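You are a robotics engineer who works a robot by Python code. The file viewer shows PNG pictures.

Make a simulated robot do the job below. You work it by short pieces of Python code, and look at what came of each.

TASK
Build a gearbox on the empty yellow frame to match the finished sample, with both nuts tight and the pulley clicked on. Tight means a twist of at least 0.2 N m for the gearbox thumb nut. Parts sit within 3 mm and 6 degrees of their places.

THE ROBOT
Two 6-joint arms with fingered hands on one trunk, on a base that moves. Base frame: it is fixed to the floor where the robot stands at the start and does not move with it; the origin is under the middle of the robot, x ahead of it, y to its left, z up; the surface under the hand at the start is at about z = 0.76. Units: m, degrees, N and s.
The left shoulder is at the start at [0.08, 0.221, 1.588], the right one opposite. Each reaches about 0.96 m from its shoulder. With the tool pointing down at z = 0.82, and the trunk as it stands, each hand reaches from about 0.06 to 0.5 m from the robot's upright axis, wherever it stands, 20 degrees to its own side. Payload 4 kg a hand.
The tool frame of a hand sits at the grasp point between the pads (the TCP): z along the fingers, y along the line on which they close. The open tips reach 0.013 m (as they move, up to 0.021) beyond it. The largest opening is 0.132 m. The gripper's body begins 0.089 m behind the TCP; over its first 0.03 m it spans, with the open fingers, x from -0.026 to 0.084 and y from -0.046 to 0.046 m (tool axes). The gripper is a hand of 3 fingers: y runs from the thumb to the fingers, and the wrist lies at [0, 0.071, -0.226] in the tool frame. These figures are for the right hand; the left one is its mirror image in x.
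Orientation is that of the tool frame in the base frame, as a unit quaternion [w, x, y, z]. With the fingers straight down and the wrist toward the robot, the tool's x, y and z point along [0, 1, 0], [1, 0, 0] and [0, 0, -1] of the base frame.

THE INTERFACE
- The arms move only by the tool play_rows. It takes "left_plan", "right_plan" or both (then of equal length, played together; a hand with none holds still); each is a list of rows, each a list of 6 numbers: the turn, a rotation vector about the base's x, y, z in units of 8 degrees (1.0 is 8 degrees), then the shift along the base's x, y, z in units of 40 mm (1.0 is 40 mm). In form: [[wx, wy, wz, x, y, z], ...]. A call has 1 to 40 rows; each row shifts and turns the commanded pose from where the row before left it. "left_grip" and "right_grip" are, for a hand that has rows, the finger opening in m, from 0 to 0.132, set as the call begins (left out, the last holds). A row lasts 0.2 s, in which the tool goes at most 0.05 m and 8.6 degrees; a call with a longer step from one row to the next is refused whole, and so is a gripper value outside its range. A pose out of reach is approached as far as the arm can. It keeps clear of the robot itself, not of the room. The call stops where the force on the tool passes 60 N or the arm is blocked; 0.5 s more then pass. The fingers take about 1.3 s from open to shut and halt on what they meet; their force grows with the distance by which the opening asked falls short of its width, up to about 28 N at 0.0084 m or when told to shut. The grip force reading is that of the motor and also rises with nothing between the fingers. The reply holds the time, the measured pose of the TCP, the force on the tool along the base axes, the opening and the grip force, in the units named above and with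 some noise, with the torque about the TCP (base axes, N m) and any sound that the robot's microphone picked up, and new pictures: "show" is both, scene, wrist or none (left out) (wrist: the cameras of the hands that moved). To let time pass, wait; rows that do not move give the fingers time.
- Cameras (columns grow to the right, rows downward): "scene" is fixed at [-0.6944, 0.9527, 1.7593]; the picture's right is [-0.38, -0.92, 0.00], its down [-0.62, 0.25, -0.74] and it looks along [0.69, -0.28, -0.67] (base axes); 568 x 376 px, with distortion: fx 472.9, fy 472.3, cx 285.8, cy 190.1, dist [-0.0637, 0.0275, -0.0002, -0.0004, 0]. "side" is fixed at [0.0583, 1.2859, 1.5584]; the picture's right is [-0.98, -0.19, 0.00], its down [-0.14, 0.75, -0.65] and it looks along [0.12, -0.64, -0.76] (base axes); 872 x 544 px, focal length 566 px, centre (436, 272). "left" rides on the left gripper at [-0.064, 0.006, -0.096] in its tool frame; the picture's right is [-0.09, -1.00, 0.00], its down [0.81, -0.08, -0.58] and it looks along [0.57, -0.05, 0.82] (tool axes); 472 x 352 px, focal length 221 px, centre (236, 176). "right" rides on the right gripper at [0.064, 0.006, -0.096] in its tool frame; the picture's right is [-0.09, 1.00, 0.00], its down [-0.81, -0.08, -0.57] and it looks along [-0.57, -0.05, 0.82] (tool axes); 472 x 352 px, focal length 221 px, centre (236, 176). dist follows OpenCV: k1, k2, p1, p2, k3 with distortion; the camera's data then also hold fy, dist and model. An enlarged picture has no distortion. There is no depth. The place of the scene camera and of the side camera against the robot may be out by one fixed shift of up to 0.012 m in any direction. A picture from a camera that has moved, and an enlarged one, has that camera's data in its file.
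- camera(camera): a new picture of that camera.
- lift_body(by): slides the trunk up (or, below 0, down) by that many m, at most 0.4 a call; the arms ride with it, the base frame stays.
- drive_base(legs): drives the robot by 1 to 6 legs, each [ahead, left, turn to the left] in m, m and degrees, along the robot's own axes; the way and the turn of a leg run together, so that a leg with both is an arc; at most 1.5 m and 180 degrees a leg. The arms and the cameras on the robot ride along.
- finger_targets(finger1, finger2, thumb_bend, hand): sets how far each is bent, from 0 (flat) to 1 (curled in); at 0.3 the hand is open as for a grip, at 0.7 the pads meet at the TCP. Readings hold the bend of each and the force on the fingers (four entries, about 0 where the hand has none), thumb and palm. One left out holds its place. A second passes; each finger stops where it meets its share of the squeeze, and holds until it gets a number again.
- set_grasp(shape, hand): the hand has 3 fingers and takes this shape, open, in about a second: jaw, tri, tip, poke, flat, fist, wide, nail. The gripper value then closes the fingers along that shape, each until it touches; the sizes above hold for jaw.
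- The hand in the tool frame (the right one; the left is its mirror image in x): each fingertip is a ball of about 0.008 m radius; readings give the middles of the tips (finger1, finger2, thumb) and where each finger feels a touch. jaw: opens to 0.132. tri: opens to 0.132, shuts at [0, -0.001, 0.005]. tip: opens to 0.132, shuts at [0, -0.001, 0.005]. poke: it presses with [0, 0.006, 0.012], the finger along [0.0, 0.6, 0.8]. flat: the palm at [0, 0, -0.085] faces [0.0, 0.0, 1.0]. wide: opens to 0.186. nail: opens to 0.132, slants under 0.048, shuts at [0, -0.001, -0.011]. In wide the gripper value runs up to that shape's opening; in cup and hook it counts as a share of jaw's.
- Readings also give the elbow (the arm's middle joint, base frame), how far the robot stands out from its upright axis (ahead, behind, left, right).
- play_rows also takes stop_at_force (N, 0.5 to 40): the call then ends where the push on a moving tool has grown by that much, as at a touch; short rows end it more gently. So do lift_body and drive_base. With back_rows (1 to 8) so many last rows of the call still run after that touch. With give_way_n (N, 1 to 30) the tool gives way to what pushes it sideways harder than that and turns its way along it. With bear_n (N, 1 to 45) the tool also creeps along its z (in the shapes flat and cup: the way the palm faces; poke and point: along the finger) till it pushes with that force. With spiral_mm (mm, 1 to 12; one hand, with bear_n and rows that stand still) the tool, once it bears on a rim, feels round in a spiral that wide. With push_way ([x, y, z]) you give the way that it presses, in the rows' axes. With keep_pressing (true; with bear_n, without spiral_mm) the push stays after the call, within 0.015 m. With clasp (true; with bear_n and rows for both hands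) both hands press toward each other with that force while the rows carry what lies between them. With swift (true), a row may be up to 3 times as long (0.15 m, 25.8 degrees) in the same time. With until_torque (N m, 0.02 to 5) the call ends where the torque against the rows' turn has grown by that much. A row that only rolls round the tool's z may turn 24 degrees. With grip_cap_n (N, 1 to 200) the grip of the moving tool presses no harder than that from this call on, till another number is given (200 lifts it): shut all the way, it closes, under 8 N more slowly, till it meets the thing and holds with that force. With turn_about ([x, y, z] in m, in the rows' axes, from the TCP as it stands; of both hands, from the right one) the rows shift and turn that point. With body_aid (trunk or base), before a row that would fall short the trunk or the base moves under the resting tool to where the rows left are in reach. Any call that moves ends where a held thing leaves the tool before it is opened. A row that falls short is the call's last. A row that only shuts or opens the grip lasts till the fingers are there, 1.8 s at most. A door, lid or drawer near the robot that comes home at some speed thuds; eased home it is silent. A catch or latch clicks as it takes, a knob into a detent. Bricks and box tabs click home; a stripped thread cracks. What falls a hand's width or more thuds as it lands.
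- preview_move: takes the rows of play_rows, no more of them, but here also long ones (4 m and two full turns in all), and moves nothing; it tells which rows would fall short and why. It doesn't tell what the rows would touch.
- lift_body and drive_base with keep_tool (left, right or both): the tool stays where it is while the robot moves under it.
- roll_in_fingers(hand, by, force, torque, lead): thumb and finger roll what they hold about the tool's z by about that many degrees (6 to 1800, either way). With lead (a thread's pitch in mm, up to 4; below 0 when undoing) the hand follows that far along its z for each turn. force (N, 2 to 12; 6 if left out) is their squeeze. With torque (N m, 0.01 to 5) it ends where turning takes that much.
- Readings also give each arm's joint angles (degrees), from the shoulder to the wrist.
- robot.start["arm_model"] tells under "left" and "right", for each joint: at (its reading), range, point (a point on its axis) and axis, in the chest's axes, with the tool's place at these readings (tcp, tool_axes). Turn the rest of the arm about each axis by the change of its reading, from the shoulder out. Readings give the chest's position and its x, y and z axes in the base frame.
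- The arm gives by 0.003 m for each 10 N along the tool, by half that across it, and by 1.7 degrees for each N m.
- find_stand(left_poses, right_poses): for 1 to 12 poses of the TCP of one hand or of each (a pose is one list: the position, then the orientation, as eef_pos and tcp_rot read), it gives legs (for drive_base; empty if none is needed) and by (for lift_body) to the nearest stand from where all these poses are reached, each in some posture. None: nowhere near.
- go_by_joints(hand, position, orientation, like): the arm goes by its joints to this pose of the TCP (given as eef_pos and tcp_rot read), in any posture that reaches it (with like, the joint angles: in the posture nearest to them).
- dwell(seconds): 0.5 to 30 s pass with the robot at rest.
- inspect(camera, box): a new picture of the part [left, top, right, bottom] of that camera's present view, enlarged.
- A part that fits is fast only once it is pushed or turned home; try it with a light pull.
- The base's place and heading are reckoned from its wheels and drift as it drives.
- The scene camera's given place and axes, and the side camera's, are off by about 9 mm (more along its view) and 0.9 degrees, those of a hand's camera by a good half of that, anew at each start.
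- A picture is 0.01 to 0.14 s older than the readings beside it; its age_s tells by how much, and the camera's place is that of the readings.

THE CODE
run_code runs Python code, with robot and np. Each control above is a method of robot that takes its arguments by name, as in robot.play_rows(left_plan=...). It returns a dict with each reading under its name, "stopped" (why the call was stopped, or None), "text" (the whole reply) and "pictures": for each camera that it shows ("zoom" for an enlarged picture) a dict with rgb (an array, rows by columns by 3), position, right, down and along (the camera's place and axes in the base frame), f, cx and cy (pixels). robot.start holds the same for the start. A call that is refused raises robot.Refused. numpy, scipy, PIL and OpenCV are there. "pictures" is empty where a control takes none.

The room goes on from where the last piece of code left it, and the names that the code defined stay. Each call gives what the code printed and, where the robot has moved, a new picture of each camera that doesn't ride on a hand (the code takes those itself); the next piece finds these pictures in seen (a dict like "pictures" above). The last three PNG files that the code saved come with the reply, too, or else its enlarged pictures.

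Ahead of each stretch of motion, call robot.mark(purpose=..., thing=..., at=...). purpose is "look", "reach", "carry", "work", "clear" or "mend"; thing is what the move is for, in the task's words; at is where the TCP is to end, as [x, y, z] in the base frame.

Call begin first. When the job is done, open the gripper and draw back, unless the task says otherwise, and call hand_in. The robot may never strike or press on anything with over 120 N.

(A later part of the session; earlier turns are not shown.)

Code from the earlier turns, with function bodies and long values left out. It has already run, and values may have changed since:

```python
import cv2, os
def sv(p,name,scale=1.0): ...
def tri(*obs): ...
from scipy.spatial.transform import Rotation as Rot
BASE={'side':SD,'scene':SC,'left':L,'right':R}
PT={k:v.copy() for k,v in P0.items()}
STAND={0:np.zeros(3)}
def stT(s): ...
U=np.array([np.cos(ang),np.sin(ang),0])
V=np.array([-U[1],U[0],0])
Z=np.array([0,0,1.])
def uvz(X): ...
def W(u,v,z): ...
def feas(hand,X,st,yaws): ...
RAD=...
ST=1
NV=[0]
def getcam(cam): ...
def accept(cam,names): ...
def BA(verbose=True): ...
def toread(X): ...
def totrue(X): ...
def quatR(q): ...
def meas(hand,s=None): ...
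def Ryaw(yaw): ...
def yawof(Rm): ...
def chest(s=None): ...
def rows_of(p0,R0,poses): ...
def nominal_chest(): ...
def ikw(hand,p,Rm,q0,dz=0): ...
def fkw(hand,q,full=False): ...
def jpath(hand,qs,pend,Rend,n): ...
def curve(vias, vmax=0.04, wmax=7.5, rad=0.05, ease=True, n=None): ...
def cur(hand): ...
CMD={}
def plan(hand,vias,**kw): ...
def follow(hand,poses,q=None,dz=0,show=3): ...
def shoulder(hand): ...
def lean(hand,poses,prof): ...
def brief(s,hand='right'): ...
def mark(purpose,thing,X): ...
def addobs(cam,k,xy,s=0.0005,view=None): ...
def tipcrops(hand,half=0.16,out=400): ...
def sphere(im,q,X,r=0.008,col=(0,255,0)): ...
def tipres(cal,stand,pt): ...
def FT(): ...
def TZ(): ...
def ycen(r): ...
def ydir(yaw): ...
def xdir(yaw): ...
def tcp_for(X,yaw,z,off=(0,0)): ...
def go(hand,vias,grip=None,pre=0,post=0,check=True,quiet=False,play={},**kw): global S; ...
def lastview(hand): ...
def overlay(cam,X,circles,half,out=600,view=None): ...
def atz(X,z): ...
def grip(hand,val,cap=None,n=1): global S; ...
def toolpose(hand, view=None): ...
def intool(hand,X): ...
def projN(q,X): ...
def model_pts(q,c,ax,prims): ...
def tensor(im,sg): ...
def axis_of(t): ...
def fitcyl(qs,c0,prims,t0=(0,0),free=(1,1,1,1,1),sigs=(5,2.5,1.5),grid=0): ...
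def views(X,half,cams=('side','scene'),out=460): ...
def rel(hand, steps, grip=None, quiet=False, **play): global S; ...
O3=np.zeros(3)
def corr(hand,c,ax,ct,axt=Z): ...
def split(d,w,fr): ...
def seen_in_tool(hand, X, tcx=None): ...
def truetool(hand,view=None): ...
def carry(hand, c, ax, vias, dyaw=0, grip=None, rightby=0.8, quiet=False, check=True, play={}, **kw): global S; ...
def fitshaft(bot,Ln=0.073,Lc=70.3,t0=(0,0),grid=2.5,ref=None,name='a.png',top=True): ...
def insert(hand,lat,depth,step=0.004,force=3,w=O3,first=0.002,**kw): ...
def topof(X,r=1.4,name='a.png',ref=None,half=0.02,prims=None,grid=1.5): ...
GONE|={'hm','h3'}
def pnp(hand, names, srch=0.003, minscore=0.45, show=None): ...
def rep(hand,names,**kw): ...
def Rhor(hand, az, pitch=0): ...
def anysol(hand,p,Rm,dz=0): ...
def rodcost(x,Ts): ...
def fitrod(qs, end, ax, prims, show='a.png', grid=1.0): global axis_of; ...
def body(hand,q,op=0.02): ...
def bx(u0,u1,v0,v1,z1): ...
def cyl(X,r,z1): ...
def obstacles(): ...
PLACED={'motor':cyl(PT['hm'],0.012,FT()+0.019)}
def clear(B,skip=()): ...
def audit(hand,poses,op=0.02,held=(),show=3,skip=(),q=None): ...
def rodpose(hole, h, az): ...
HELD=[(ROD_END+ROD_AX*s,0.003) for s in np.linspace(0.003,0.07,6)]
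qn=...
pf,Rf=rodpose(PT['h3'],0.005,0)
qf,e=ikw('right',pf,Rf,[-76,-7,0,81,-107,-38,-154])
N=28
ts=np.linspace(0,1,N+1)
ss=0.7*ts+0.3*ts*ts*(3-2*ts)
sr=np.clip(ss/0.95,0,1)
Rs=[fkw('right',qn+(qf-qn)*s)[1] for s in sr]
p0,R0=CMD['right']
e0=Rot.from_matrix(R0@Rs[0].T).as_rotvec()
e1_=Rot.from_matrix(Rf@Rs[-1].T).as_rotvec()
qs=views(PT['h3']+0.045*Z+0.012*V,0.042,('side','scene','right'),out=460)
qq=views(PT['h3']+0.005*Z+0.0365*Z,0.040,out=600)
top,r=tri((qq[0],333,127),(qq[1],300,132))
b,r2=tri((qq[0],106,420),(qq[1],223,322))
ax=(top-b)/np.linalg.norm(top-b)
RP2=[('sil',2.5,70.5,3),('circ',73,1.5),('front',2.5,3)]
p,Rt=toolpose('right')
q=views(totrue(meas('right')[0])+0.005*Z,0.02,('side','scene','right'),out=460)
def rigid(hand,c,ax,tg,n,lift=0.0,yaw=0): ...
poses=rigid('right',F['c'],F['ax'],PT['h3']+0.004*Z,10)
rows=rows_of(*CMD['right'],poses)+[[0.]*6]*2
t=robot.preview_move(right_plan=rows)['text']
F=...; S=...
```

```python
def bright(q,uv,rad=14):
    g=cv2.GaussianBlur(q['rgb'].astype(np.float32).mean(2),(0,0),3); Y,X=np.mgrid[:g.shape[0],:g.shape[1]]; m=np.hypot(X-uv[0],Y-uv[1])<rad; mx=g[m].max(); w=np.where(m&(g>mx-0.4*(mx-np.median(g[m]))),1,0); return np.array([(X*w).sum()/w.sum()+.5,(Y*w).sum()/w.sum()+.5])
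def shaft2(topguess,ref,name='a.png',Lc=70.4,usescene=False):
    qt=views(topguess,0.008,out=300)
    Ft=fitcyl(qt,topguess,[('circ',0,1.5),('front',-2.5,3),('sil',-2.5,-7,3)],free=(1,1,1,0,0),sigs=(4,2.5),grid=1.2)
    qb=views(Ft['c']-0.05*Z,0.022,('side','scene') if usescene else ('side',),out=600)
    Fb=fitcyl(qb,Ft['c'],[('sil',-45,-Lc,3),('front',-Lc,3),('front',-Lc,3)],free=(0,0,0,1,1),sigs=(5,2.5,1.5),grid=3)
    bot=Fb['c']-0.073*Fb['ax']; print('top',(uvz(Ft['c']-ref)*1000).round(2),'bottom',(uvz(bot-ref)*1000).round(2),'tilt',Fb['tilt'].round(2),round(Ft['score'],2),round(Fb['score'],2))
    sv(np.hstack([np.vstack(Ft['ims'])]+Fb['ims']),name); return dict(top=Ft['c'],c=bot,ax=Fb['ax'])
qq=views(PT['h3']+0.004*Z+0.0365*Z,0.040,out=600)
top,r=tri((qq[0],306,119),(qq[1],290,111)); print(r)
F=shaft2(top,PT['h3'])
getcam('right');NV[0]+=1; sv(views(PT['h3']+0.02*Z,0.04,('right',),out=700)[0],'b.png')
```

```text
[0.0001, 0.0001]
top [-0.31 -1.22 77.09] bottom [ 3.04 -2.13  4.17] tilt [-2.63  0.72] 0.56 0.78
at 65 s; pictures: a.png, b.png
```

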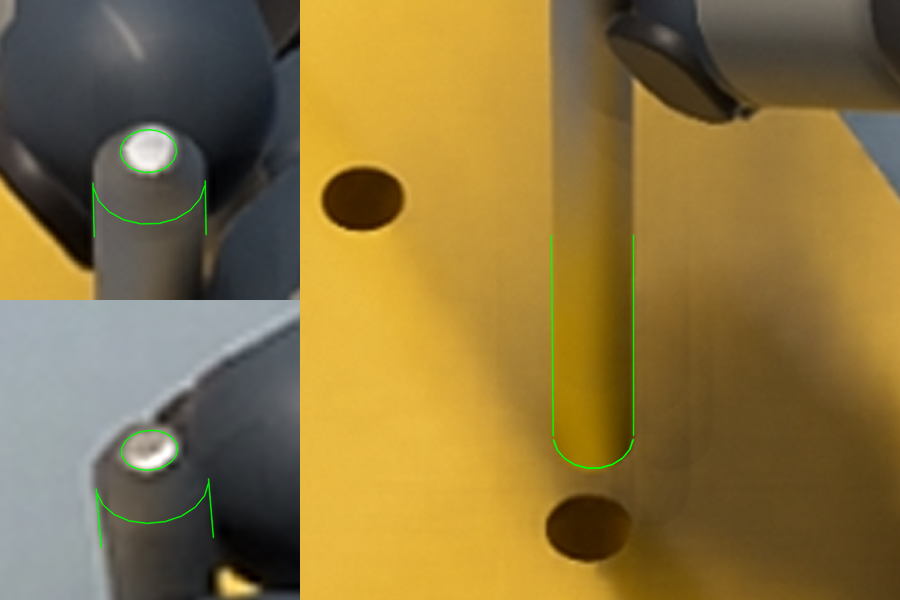

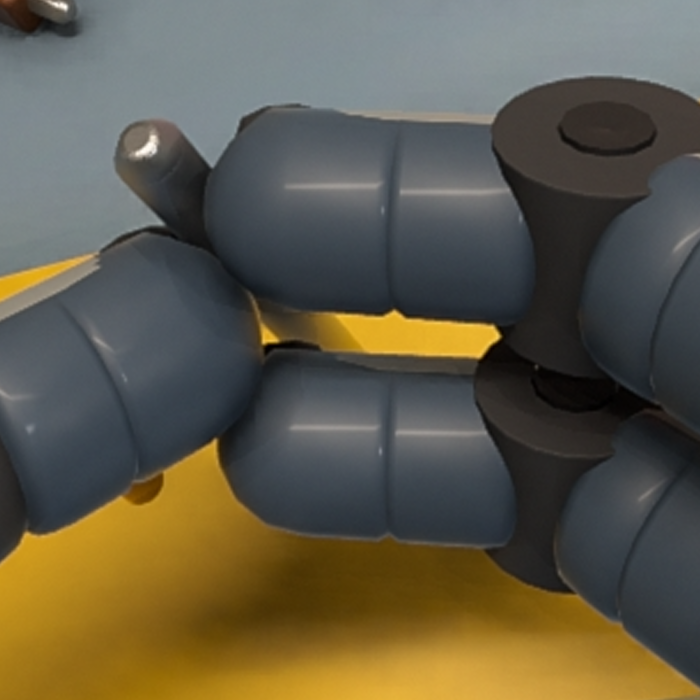

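```python
RAD['motor2']=-1.0; PT['motor2']=PT['hm']+0.0187*Z+0.00037*U+0.00015*V
p,Rt=rep('right',['h1','h2','h4','stB','fs1','fs2','fs4','white','nutA','Spul','SnB','SnA','motor2'],srch=0.006,minscore=0.4,show='c.png')
q=views(PT['h3']+0.045*Z,0.025,('right',),out=800)[0]; im=q['rgb'].copy()
for p_ in model_pts(q,F['top'],F['ax'],[('circ',0,1.5),('sil',-2.5,-70.4,3)]): cv2.polylines(im,[((p_-.5)*16).astype(np.int32)],False,(0,255,0),1,cv2.LINE_AA,4)
sv(im,'a.png'); sv(BASE['right'],'b.png',2)
```

```text
true [-427.92  591.83  842.14] tilt [-3.69 51.71] yaw 267.19 | read [-428.8  591.1  841.1] | cmd [-429.4  591.9  841.5] ['fs1', 'fs2', 'white'] 0.7
at 65 s; pictures: c.png, a.png, b.png
```

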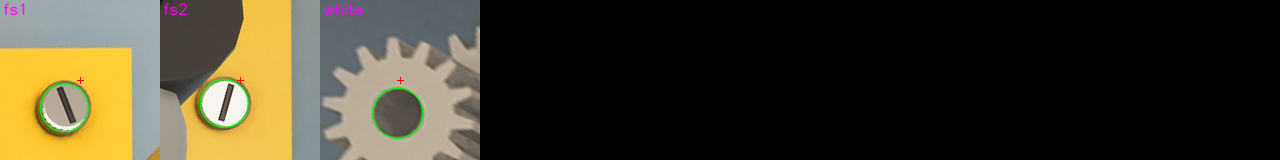

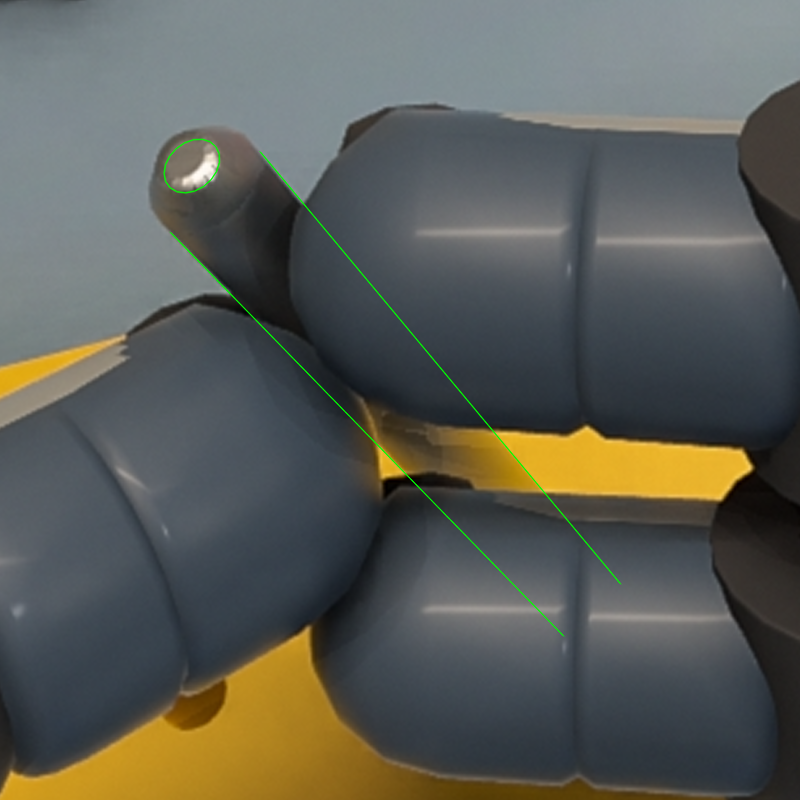

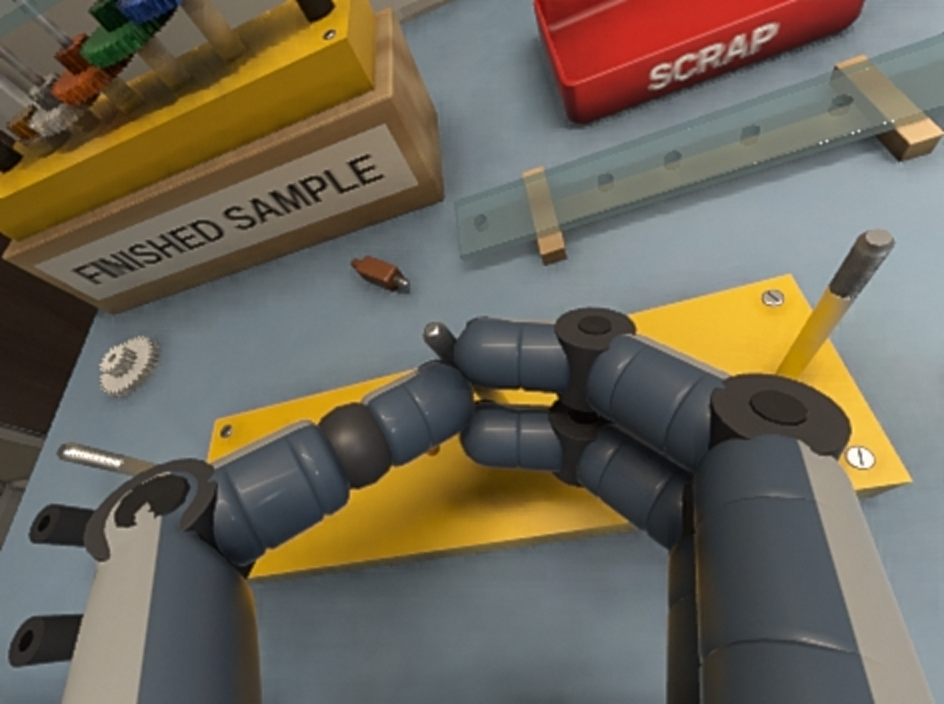

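```python
d,w=corr('right',F['c'],F['ax'],PT['h3']+0.0015*Z); print(uvz(d)*1000,np.degrees(w))
mark('mend','steel shaft',totrue(CMD['right'][0])+d)
rel('right',split(d,w,[0.45,0.35,0.2,0,0]))
F=shaft2(PT['h3']+0.0745*Z,PT['h3'])
```

```text
[-0.7166  1.5014 -2.5065] [ 2.4833  1.1225 -0.    ]
t=66.1 stop=None uvz=[-0.4294  0.5916  0.8386] yaw=267.3 tilt=[-4.73 51.97] F=[ 0.3 -0.3 -0.6] T=[-0.02, 0.01, 0.0] open=0.0 gf=4.8 ff=[3.3, 0.0, 0.0, 0.0, 3.4, 0.1] tips=[[12.4, 6.6, -9.9], [-11.7, 4.6, -11.3], [-0.5, -7.2, -11.5]] q=[-73.7, -10.7, 0.0, 93.3, -88.0, -30.4, -148.4] trunk=[-0.621, 0.219]
   extra {'left_mean force': [0.15, -0.15, 0.07], 'right_mean force': [0.15, -0.04, 0.08], 'right_touch': [[0.0075, 0.001, -0.0029], None, [0.0047, -0.0034, -0.0033]], "right joints allow a turn about the tool's z of": [340.0, -10.0]}
top [-0.81 -0.59 74.53] bottom [-0.74 -0.4   1.53] tilt [-0.06 -0.15] 0.57 0.74
at 66 s; pictures: scene, side, a.png
```

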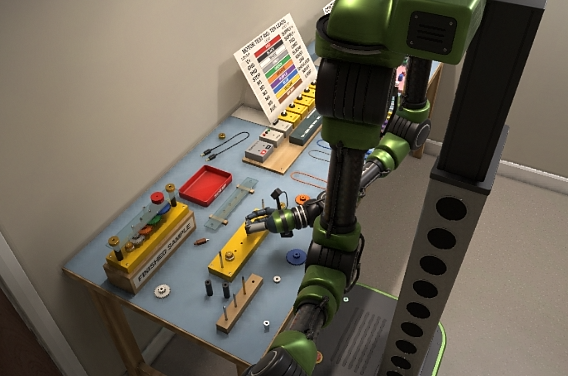

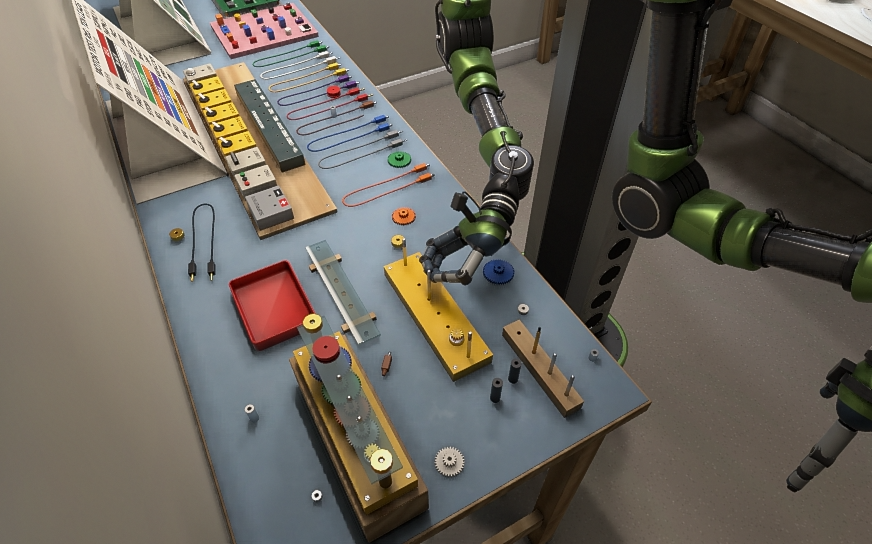

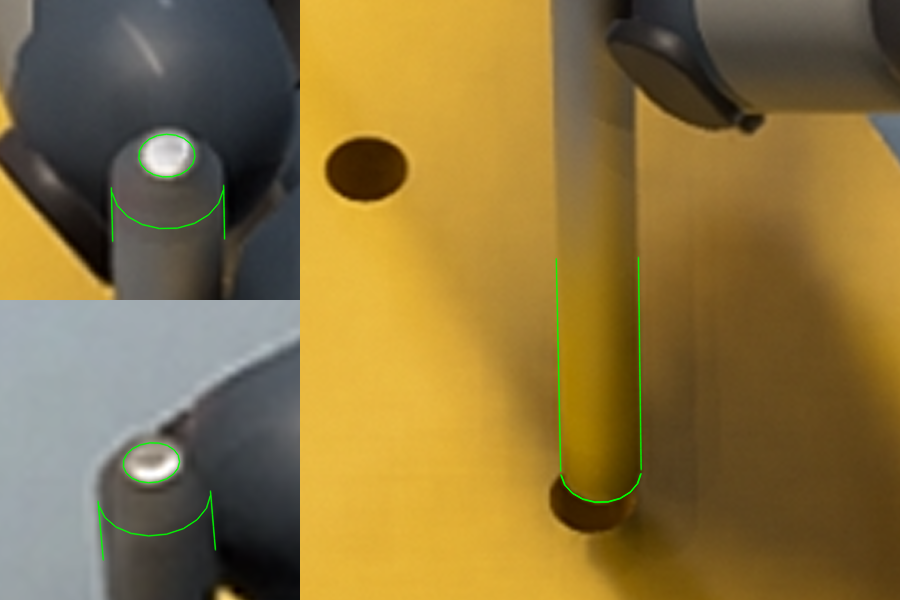

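```python
lat=(PT['h3']-F['c'])*[1,1,0]
rel('right',[(0.8*lat-0.0008*Z,O3),(-0.001*Z,O3),(-0.0008*Z,O3),(O3,O3),(O3,O3)])
F=shaft2(PT['h3']+0.072*Z,PT['h3'])
```

```text
t=67.2 stop=None uvz=[-0.4289  0.5927  0.8367] yaw=267.3 tilt=[-4.73 51.97] F=[-1.   0.3 -0.1] T=[-0.01, 0.0, 0.0] open=0.0 gf=5.1 ff=[3.3, 0.0, 0.1, 0.0, 3.5, 0.0] tips=[[12.4, 6.6, -9.9], [-11.7, 4.6, -11.3], [-0.5, -7.2, -11.5]] q=[-73.4, -10.7, 0.0, 92.9, -88.6, -30.1, -147.7] trunk=[-0.621, 0.219]
   extra {'left_mean force': [-0.23, 0.06, -0.06], 'right_mean force': [-0.75, -0.2, 0.11], 'right_touch': [[0.0066, 0.0009, -0.0029], None, [0.0048, -0.0037, -0.0032]], "right joints allow a turn about the tool's z of": [340.0, -10.0]}
top [-0.45  0.76 72.29] bottom [-0.35  0.88 -0.71] tilt [-0.08 -0.09] 0.53 0.72
at 67 s; pictures: scene, side, a.png
```

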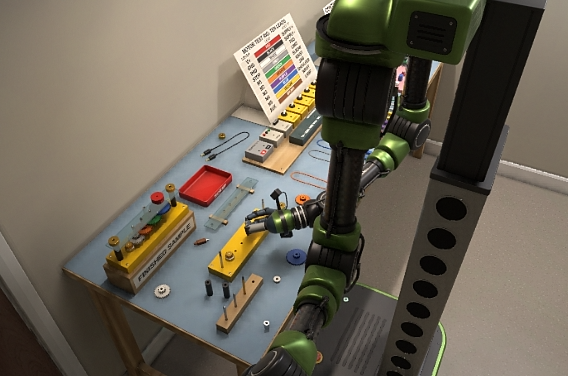

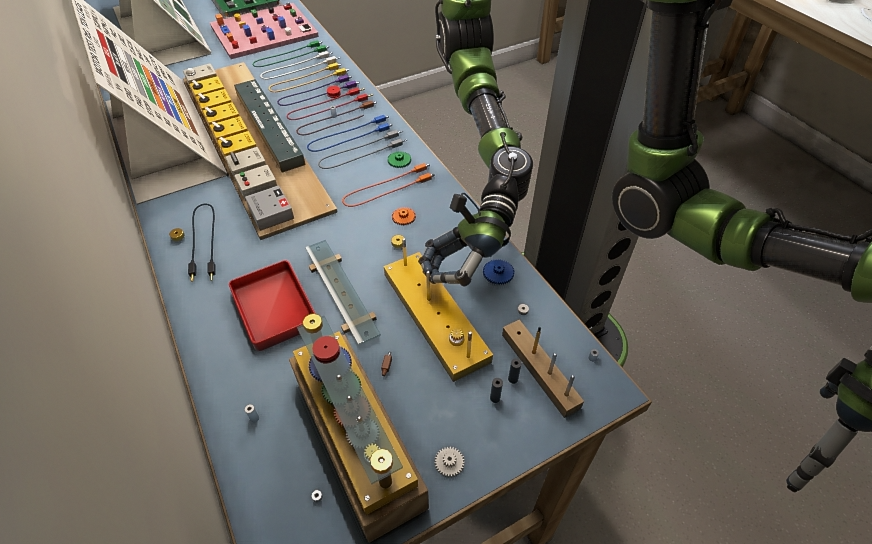

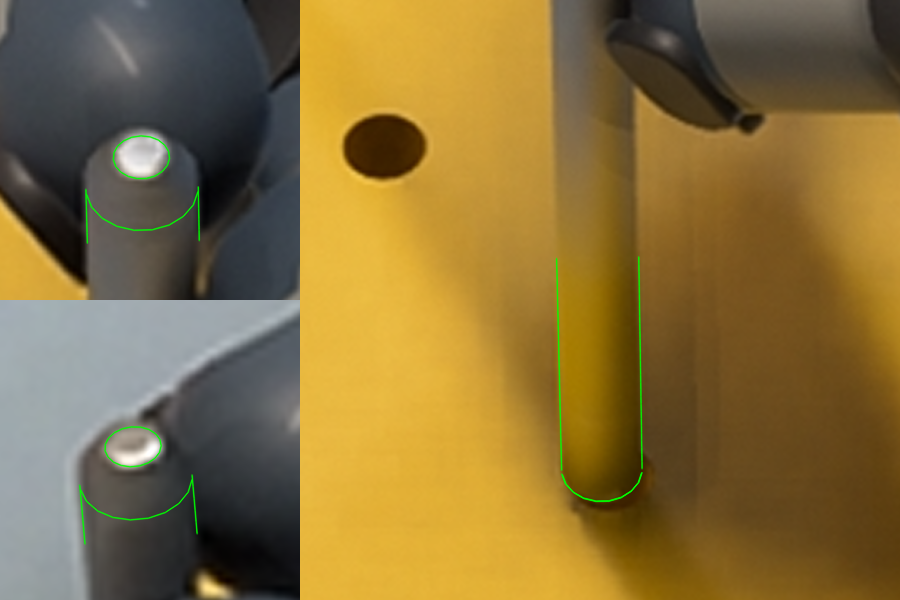

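```python
lat=(PT['h3']-F['c'])*[1,1,0]
rel('right',[(0.6*lat-0.0006*Z,O3),(-0.001*Z,O3),(-0.001*Z,O3),(O3,O3)])
F=shaft2(PT['h3']+0.0697*Z,PT['h3'])
```

```text
t=68.2 stop=None uvz=[-0.4295  0.5905  0.8322] yaw=267.4 tilt=[-4.67 52.01] F=[-0.1  0.3 -0.6] T=[0.0, 0.01, 0.04] open=0.0 gf=5.3 ff=[3.2, 0.0, 0.0, 0.0, 3.5, 0.1] tips=[[12.4, 6.6, -9.9], [-11.7, 4.6, -11.3], [-0.5, -7.2, -11.5]] q=[-73.7, -10.6, 0.0, 92.2, -89.5, -30.4, -146.7] trunk=[-0.621, 0.219]
   extra {'right_touch': [[0.0075, 0.0005, -0.0031], None, [0.0053, -0.0042, -0.0026]], "right joints allow a turn about the tool's z of": [340.0, -10.0]}
top [-0.14 -1.06 69.04] bottom [ 0.75 -0.35 -3.95] tilt [-0.7  -0.56] 0.55 0.74
at 68 s; pictures: scene, side, a.png
```

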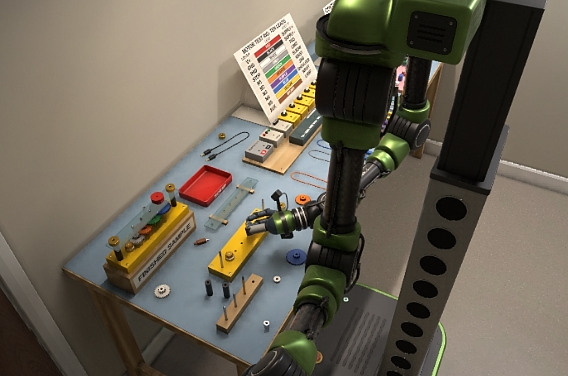

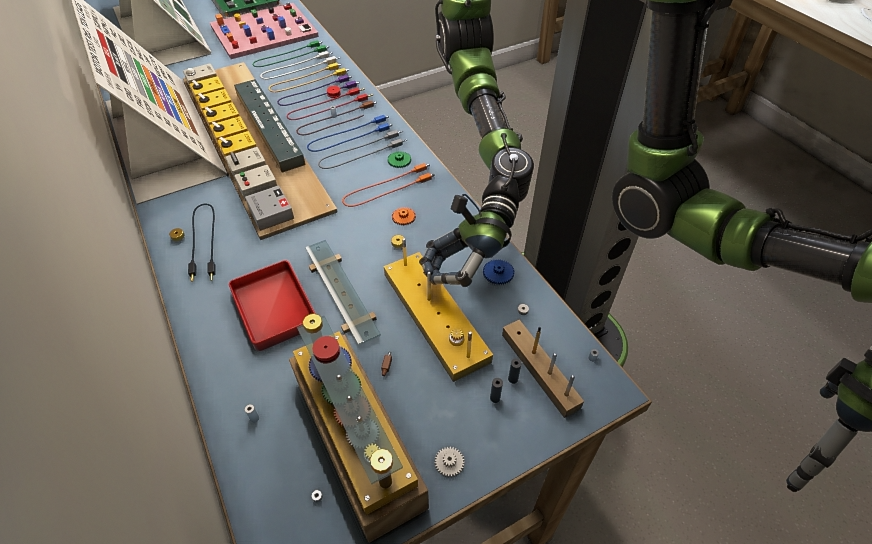

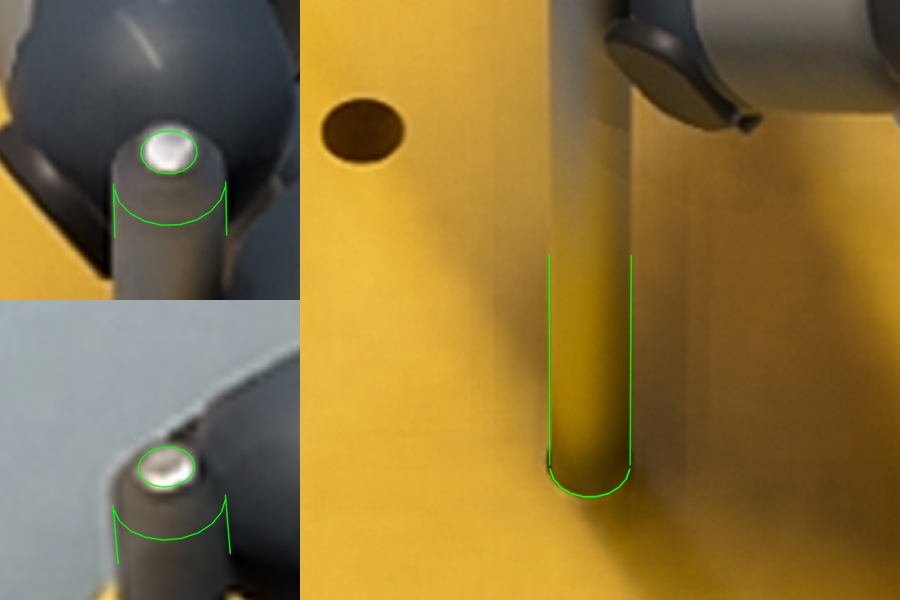

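```python
def shafttop(g,ref,name='a.png',grid=1.5):
    qt=views(g,0.008,out=300); Ft=fitcyl(qt,g,[('circ',0,1.5),('front',-2.5,3),('sil',-2.5,-7,3)],free=(1,1,1,0,0),sigs=(4,2.5),grid=grid)
    print('top',(uvz(Ft['c']-ref)*1000).round(2),round(Ft['score'],2)); sv(np.hstack(Ft['ims']),name); return Ft['c']
mark('mend','steel shaft',totrue(CMD['right'][0])-0.008*Z)
rel('right',[(-0.002*Z,O3)]*4+[(O3,O3)])
t1=shafttop(PT['h3']+0.061*Z-0.001*V,PT['h3'])
```

```text
t=69.2 stop=None uvz=[-0.4294  0.5929  0.8265] yaw=267.3 tilt=[-4.73 51.97] F=[ 0.5 -1.2 -1.2] T=[-0.01, -0.02, -0.02] open=0.0 gf=4.6 ff=[3.1, 0.1, 0.0, 0.0, 3.4, 0.0] tips=[[12.4, 6.6, -9.9], [-11.7, 4.6, -11.3], [-0.5, -7.2, -11.5]] q=[-73.6, -10.3, 0.0, 90.8, -91.7, -30.4, -144.2] trunk=[-0.621, 0.219]
   extra {'right_touch': [[0.0069, 0.0007, -0.0033], None, [0.0041, -0.0035, -0.003]], "right joints allow a turn about the tool's z of": [330.0, -10.0]}
top [-0.37 -0.69 61.91] 0.5
at 69 s; pictures: scene, side, a.png
```

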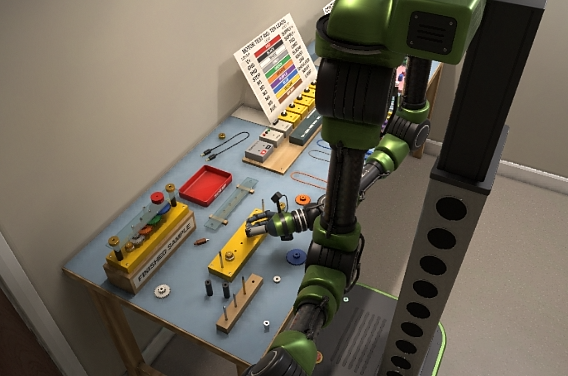

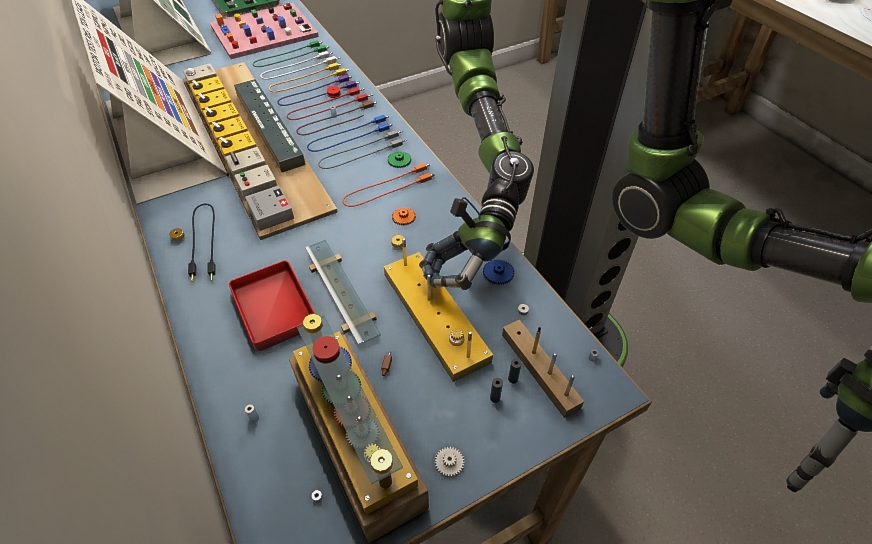

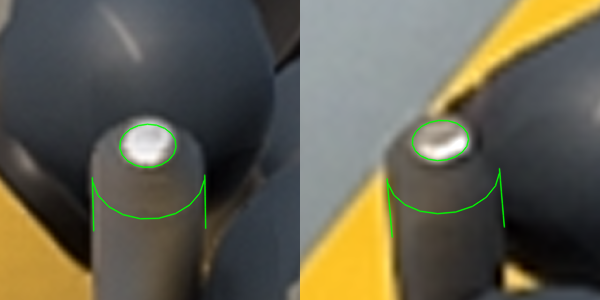

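```python
mark('clear','steel shaft',totrue(CMD['right'][0]))
grip('right',0.02)
t1=shafttop(PT['h3']+0.0585*Z,PT['h3'])
PLACED['sh3']=cyl(PT['h3'],0.003,FT()+0.0585)
print(uvz(PT['sb']))
qs=views(PT['sb']-0.012*Z,0.016,out=500); sv(np.hstack([q['rgb'] for q in qs]),'b.png')
p0,R0=CMD['right']; qn=np.array(S['right_joint angles'])
pf=toread(tcp_for(PT['sb'],180,0.893,(-0.006,0))); Rf=Ryaw(180); qf,e=ikw('right',pf,Rf,[-78,25,0,80,-39,-92,-110]); print(qf,e)
N=20; ts=np.linspace(0,1,N+1)
Rs=[fkw('right',qn+(qf-qn)*s)[1] for s in ts]; e0=Rot.from_matrix(R0@Rs[0].T).as_rotvec(); e1_=Rot.from_matrix(Rf@Rs[-1].T).as_rotvec()
cv=curve([np.r_[p0,0],np.r_[p0-0.02*R0[:,2]+0.015*Z,0],np.r_[atz(p0,0.895)-0.03*U-0.02*V,0],np.r_[pf,0]],n=N,rad=[0.01,0.03])
sr=np.clip((ts-0.05)/0.95,0,1)
poses=[(c[:3],Rot.from_rotvec(e0*(1-s)+e1_*s).as_matrix()@fkw('right',qn+(qf-qn)*s)[1]) for c,s in zip(cv,sr[1:])]
audit('right',poses,0.02,show=2)
rows=rows_of(p0,R0,poses); print(np.linalg.norm(np.array(rows)[:,:3],axis=1).max()*8,robot.preview_move(right_plan=rows)['text'])
```

```text
t=70.4 stop=None uvz=[-0.4293  0.5929  0.8264] yaw=267.3 tilt=[-4.73 51.97] F=[-0.3  0.4 -0.3] T=[0.0, -0.01, 0.02] open=0.0194 gf=0.1 ff=[0.0, 0.0, 0.0, 0.0, 0.0, 0.0] tips=[[11.8, 18.1, -9.8], [-11.8, 17.1, -10.9], [0.0, -18.4, -11.3]] q=[-73.6, -10.3, 0.0, 90.8, -91.6, -30.4, -144.3] trunk=[-0.621, 0.219]
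   extra {'left_mean force': [-0.04, -0.17, 0.21], 'right_mean force': [-0.14, 0.05, -0.2], "right joints allow a turn about the tool's z of": [330.0, -10.0]}
top [ 0.05 -0.13 57.52] 0.54
[-0.6009  0.496   0.8551]
[ -76.3888   30.02      0.       75.503   -38.6538  -93.6327 -110.1722] 0.0
0 [-0.429  0.589  0.831] [ -74  -10    0   91  -90  -31 -146] dq 2 0.0 (2, 'sh3', 1)  other arm 133
2 [-0.43   0.576  0.852] [ -77   -9    0   96  -81  -41 -147] dq 5 0.0 (12, 'sh3', 0)  other arm 106
4 [-0.444  0.574  0.873] [ -78   -5    0   98  -74  -49 -146] dq 4 0.0 (18, 'sh3', 1)  other arm 74
6 [-0.463  0.569  0.89 ] [ -79    0    0   99  -69  -58 -144] dq 4 0.0 (38, 'sh3', 0)  other arm 38
8 [-0.485  0.559  0.895] [ -80    6    0   96  -65  -66 -139] dq 4 0.0 (57, 'sh3', 0)  other arm 9
10 [-0.507  0.546  0.894] [ -80   11    0   93  -62  -73 -134] dq 3 0.0 (58, 'stA', 2)  other arm -9
12 [-0.529  0.533  0.894] [ -80   16    0   90  -58  -79 -128] dq 3 0.0 (53, 'stA', 2)  other arm -16
14 [-0.551  0.521  0.894] [ -79   20    0   86  -53  -84 -123] dq 3 0.0 (40, 'sb', 1)  other arm -17
16 [-0.573  0.508  0.893] [ -79   25    0   81  -48  -89 -117] dq 3 0.0 (26, 'sb', 1)  other arm -4
18 [-0.592  0.498  0.893] [ -77   29    0   77  -42  -92 -112] dq 3 0.0 (27, 'sb', 1)  other arm 16
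19 [-0.595  0.496  0.893] [ -76   30    0   75  -39  -94 -110] dq 3 0.0 (29, 'sb', 2)  other arm 25
5.793196904250821 every row is in reach
right fingertips at the last pose, as now bent (base frame): [[-0.004, 0.754, 0.901], [-0.019, 0.773, 0.903], [0.017, 0.787, 0.904]]
at 70 s; pictures: scene, side, a.png, b.png
```

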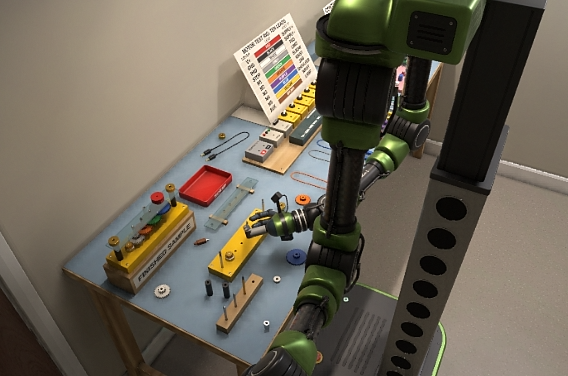

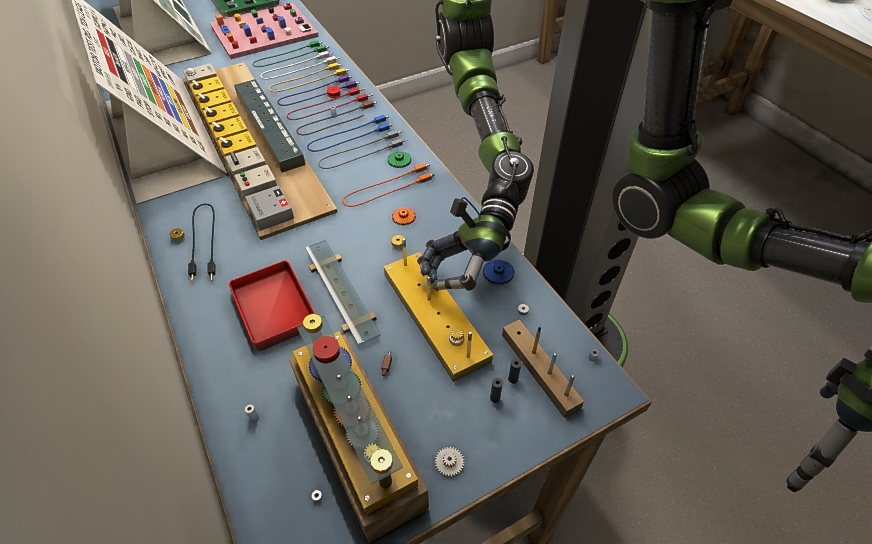

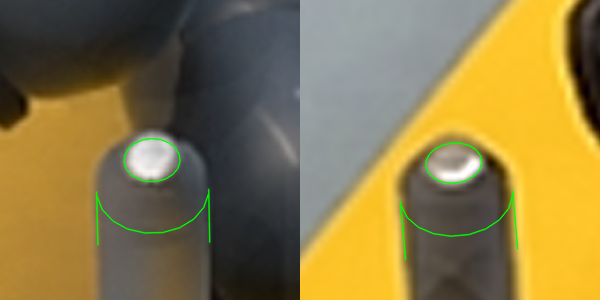

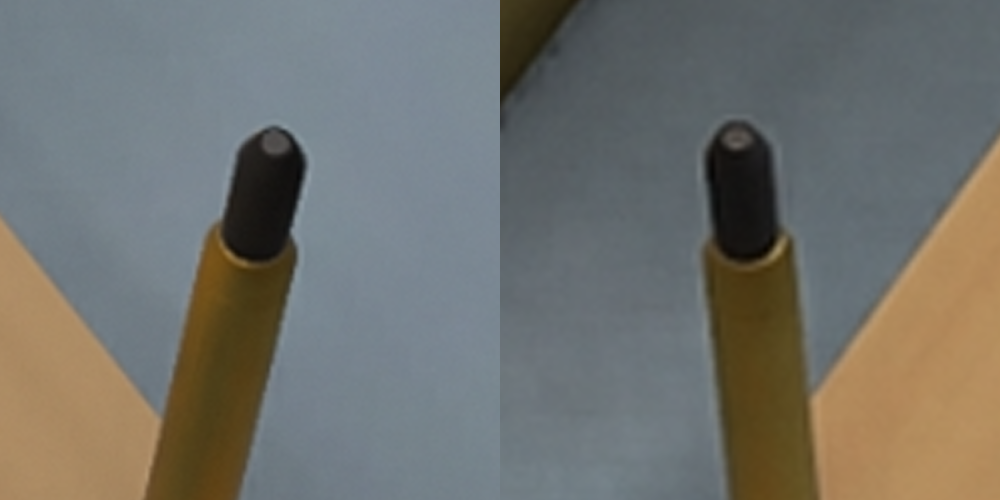

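```python
N=22; ts=np.linspace(0,1,N+1)
cv=curve([np.r_[p0,0],np.r_[p0-0.02*R0[:,2]+0.015*Z,0],np.r_[atz(p0,0.90)-0.02*U+0.02*V,25],np.r_[toread(W(-0.52,0.585,0.90)),50],np.r_[pf,60]],n=N,rad=[0.01,0.03,0.04],vmax=0.022,wmax=4.5)
sr=np.clip((ts-0.04)/0.74,0,1); qm,_=ikw('right',toread(W(-0.53,0.56,0.90)),Rf,qf)
e1_=Rot.from_matrix(Rf@fkw('right',qm)[1].T).as_rotvec()
poses=[(c[:3],Rot.from_rotvec(e0*(1-s)+e1_*s).as_matrix()@fkw('right',qn+(qm-qn)*s)[1]) for c,s in zip(cv,sr[1:])]
audit('right',poses,0.02,show=2)
rows=rows_of(p0,R0,poses); print(np.linalg.norm(np.array(rows)[:,:3],axis=1).max()*8,robot.preview_move(right_plan=rows)['text'])
```

```text
0 [-0.429  0.588  0.833] [ -74  -10    0   92  -89  -32 -146] dq 3 0.0 (3, 'sh3', 1)  other arm 131
2 [-0.432  0.582  0.858] [ -77   -7    0   96  -80  -43 -147] dq 5 0.0 (6, 'sh3', 1)  other arm 99
4 [-0.438  0.593  0.873] [ -75   -3    0   97  -73  -51 -145] dq 4 0.0 (3, 'sh3', 1)  other arm 75
6 [-0.446  0.603  0.887] [ -74    2    0   98  -67  -59 -143] dq 4 0.0 (19, 'sh3', 1)  other arm 58
8 [-0.458  0.606  0.896] [ -72    7    0   98  -61  -67 -140] dq 4 0.0 (36, 'sh3', 1)  other arm 55
10 [-0.476  0.603  0.9  ] [ -71   12    0   95  -55  -74 -136] dq 4 0.0 (46, 'sh3', 0)  other arm 54
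12 [-0.497  0.593  0.9  ] [ -70   17    0   92  -50  -81 -130] dq 3 0.0 (55, 'stA', 1)  other arm 57
14 [-0.523  0.577  0.899] [ -70   22    0   88  -44  -87 -124] dq 3 0.0 (46, 'stA', 1)  other arm 64
16 [-0.549  0.551  0.897] [ -70   25    0   83  -38  -92 -118] dq 3 0.0 (37, 'stA', 2)  other arm 69
18 [-0.572  0.523  0.895] [ -73   28    0   80  -38  -93 -114] dq 2 0.0 (31, 'sb', 1)  other arm 47
20 [-0.591  0.5    0.893] [ -76   30    0   76  -39  -94 -111] dq 1 0.0 (28, 'sb', 1)  other arm 30
21 [-0.595  0.496  0.893] [ -76   30    0   76  -39  -94 -110] dq 1 0.0 (29, 'sb', 2)  other arm 25
6.810748215352763 every row is in reach
right fingertips at the last pose, as now bent (base frame): [[-0.004, 0.755, 0.902], [-0.019, 0.774, 0.903], [0.017, 0.787, 0.904]]
at 70 s; pictures: scene, side
```

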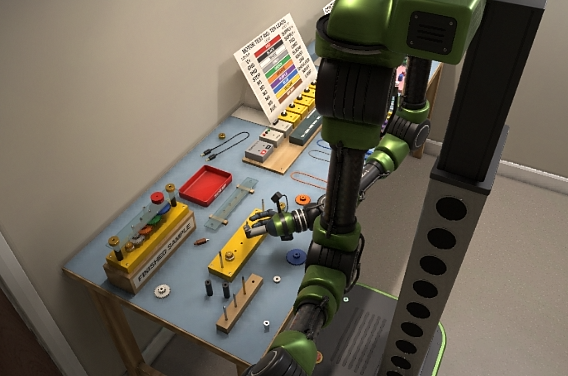

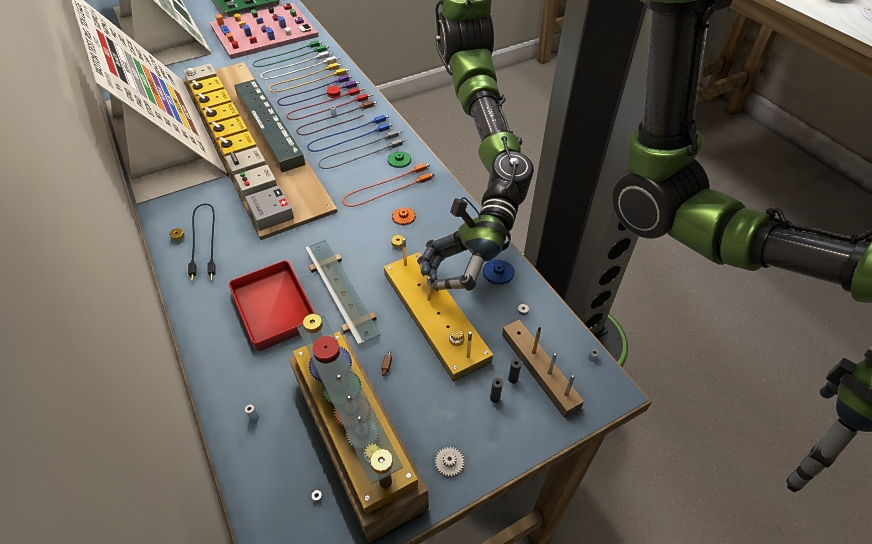

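```python
mark('reach','brass output shaft',totrue(pf))
S=robot.play_rows(right_plan=rows); CMD['right']=poses[-1]; brief(S)
S=robot.set_grasp(shape='tip',hand='right')
NM=['h1','h2','h4','blue','collar','pil1','pil2','white','sp2','fs3','fs4','motor2']
def sync(hand,names=None,**kw):
    p,Rt=rep(hand,names or [k for k in NM if k not in GONE],**kw); CMD[hand]=(toread(p),stT(STAND[ST])[0].T@Rt); return p,Rt
sync('right')
P=tcp_for(PT['sb'],180,PT['sb'][2]-0.0135,(-0.006,-0.0003))
mark('reach','brass output shaft',P)
go('right',[(P,180)],vmax=0.008,grip=0.02,post=1)
p,Rt=sync('right'); print('shaft in tool',Rt.T@(atz(PT['sb'],p[2]-0.004)-p)*1000)
qs=views(PT['sb']-0.02*Z,0.03,('side','scene','right')); sv(np.hstack([q['rgb'] for q in qs]),'b.png')
```

```text
t=75.3 stop=None uvz=[-0.5937  0.4961  0.893 ] yaw=179.8 tilt=[0.1  0.05] F=[-1.1  0.7  0.5] T=[-0.02, 0.01, -0.01] open=0.0195 gf=0.1 ff=[0.0, 0.1, 0.0, 0.1, 0.1, 0.1] tips=[[11.8, 18.1, -9.8], [-12.2, 17.3, -10.3], [0.0, -18.4, -11.3]] q=[-76.8, 29.1, 0.0, 77.3, -39.1, -94.5, -110.1] trunk=[-0.621, 0.219]
   extra {"right joints allow a turn about the tool's z of": [40.0, -60.0]}
true [-594.25  495.44  892.43] tilt [0.08 0.25] yaw 179.83 | read [-593.8  496.1  893. ] | cmd [-594.9  496.   893. ] ['pil1', 'pil2', 'fs3'] 0.5
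9 rows; off target mm [-0.8 -0.  -0.5]
t=78.6 stop=None uvz=[-0.5957  0.4957  0.8411] yaw=180.2 tilt=[-0.16 -0.2 ] F=[0.2 0.2 0.7] T=[-0.01, 0.02, -0.01] open=0.0207 gf=0.0 ff=[0.0, 0.1, 0.0, 0.0, 0.0, 0.0] tips=[[11.9, 17.3, 4.5], [-11.6, 17.8, 6.0], [0.0, -18.0, 3.8]] q=[-76.7, 28.1, 0.0, 70.3, -38.4, -87.8, -105.5] trunk=[-0.621, 0.219]
   extra {"right joints allow a turn about the tool's z of": [60.0, -60.0]}
true [-595.73  495.49  841.57] tilt [-0.1  -0.17] yaw 180.34 | read [-595.7  495.7  841.1] | cmd [-594.9  495.7  841.6] ['pil2', 'white', 'fs3', 'motor2'] 0.4
shaft in tool [-5.1576 -0.5602  4.0073]
at 79 s; pictures: scene, side, b.png
```

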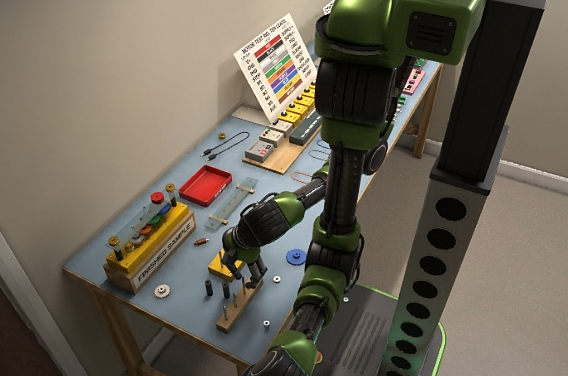

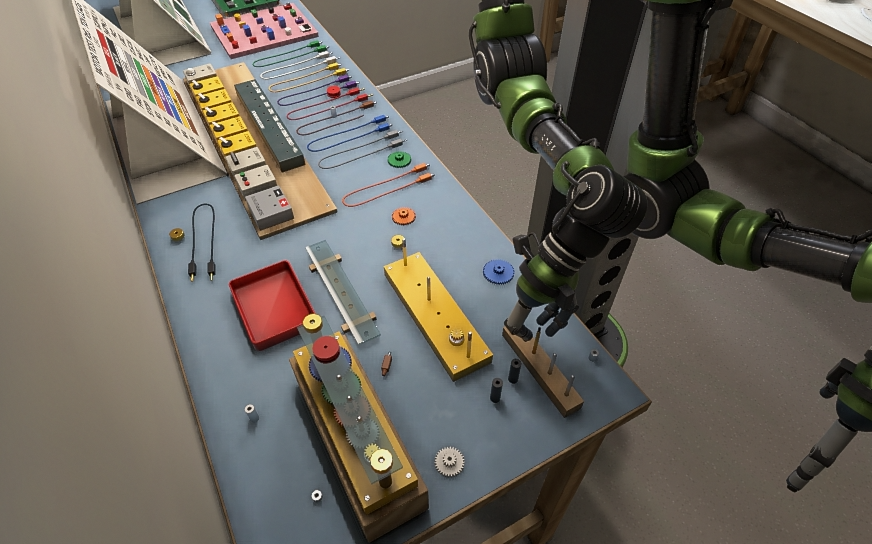

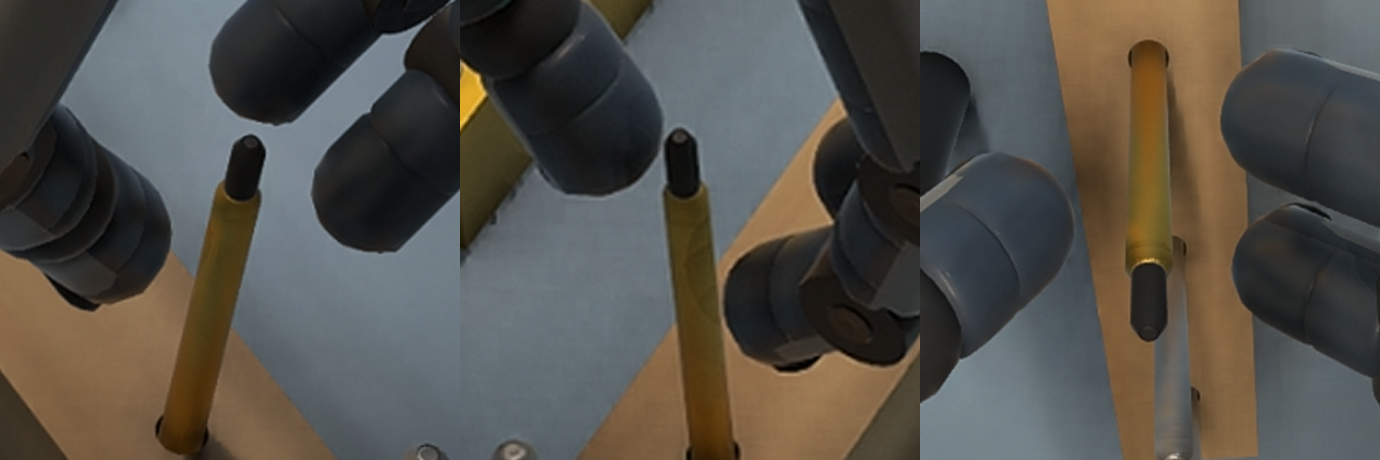

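```python
grip('right',0.0,7); GONE.add('sb')
mark('carry','brass output shaft',cur('right')[:3]+0.034*Z)
rel('right',[(0.005*Z,O3),(0.009*Z,O3),(0.011*Z,O3),(0.009*Z,O3)])
def fitpin(top,Ln,ref,brass=False,t0=(0,0),grid=3,name='a.png',cams=('side','scene')):
    tp=[('circ',0,0.9),('sil',-2.5,-10,2.25)] if brass else [('circ',0,1.5),('sil',-2.5,-7,3),('front',-2.5,3)]
    qt=views(top,0.009,out=300); Ft=fitcyl(qt,top,tp,t0=t0,free=(1,1,1,0,0),sigs=(4,2.5),grid=grid)
    Lc=Ln-2.6; qb=views(Ft['c']-(Ln-20)/1000*axis_of(t0),0.022,cams,out=600)
    Fb=fitcyl(qb,Ft['c'],[('sil',-Ln+30,-Lc,3),('front',-Lc,3),('front',-Lc,3)],t0=t0,free=(0,0,0,1,1),sigs=(5,2.5,1.5),grid=3)
    bot=Fb['c']-Ln/1000*Fb['ax']; print('top',(uvz(Ft['c']-ref)*1000).round(2),'bottom',(uvz(bot-ref)*1000).round(2),'tilt',Fb['tilt'].round(2),round(Ft['score'],2),round(Fb['score'],2))
    sv(np.hstack([np.vstack(Ft['ims'])]+Fb['ims']),name); return dict(top=Ft['c'],c=bot,ax=Fb['ax'],tilt=Fb['tilt'])
F=fitpin(PT['sb']+0.0345*Z-0.001*U-0.001*V,89.6,PT['sb'],True,t0=(-3,-4.5),grid=1.5)
```

```text
t=80.1 stop=None uvz=[-0.5957  0.4956  0.841 ] yaw=180.2 tilt=[-0.16 -0.2 ] F=[-0.7 -0.5 -0.4] T=[0.04, -0.02, -0.02] open=0.0001 gf=5.0 ff=[0.0, 4.8, 0.0, 0.0, 5.1, 0.1] tips=[[11.7, 3.3, 2.6], [-12.1, 6.5, 4.1], [0.4, -8.1, 3.0]] q=[-76.7, 28.1, 0.0, 70.3, -38.4, -87.8, -105.5] trunk=[-0.621, 0.219]
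   extra {'left_mean force': [-0.08, -0.01, 0.05], 'right_mean force': [-0.09, 0.07, -0.09], 'right_touch': [None, [-0.0076, 0.0025, 0.0047], [-0.0023, -0.0022, 0.0027]], "right joints allow a turn about the tool's z of": [60.0, -60.0]}
t=81.4 stop=None uvz=[-0.5957  0.4945  0.8745] yaw=180.2 tilt=[-0.16 -0.2 ] F=[ 0.5 -0.  -0.2] T=[-0.03, 0.02, 0.01] open=0.0001 gf=3.2 ff=[0.0, 3.0, 0.1, 0.0, 2.8, 0.1] tips=[[12.0, 4.0, 4.1], [-12.1, 6.5, 4.1], [0.4, -9.4, 4.0]] q=[-76.7, 28.5, 0.0, 75.4, -38.4, -92.0, -108.8] trunk=[-0.621, 0.219]
   extra {'right_touch': [None, [-0.0071, 0.0019, 0.0053], [-0.0033, -0.0017, 0.0042]], "right joints allow a turn about the tool's z of": [40.0, -60.0]}
top [ 0.88 -1.85 34.11] bottom [  2.21   2.06 -55.4 ] tilt [-0.85 -2.5 ] 0.49 0.81
at 81 s; pictures: scene, side, a.png
```

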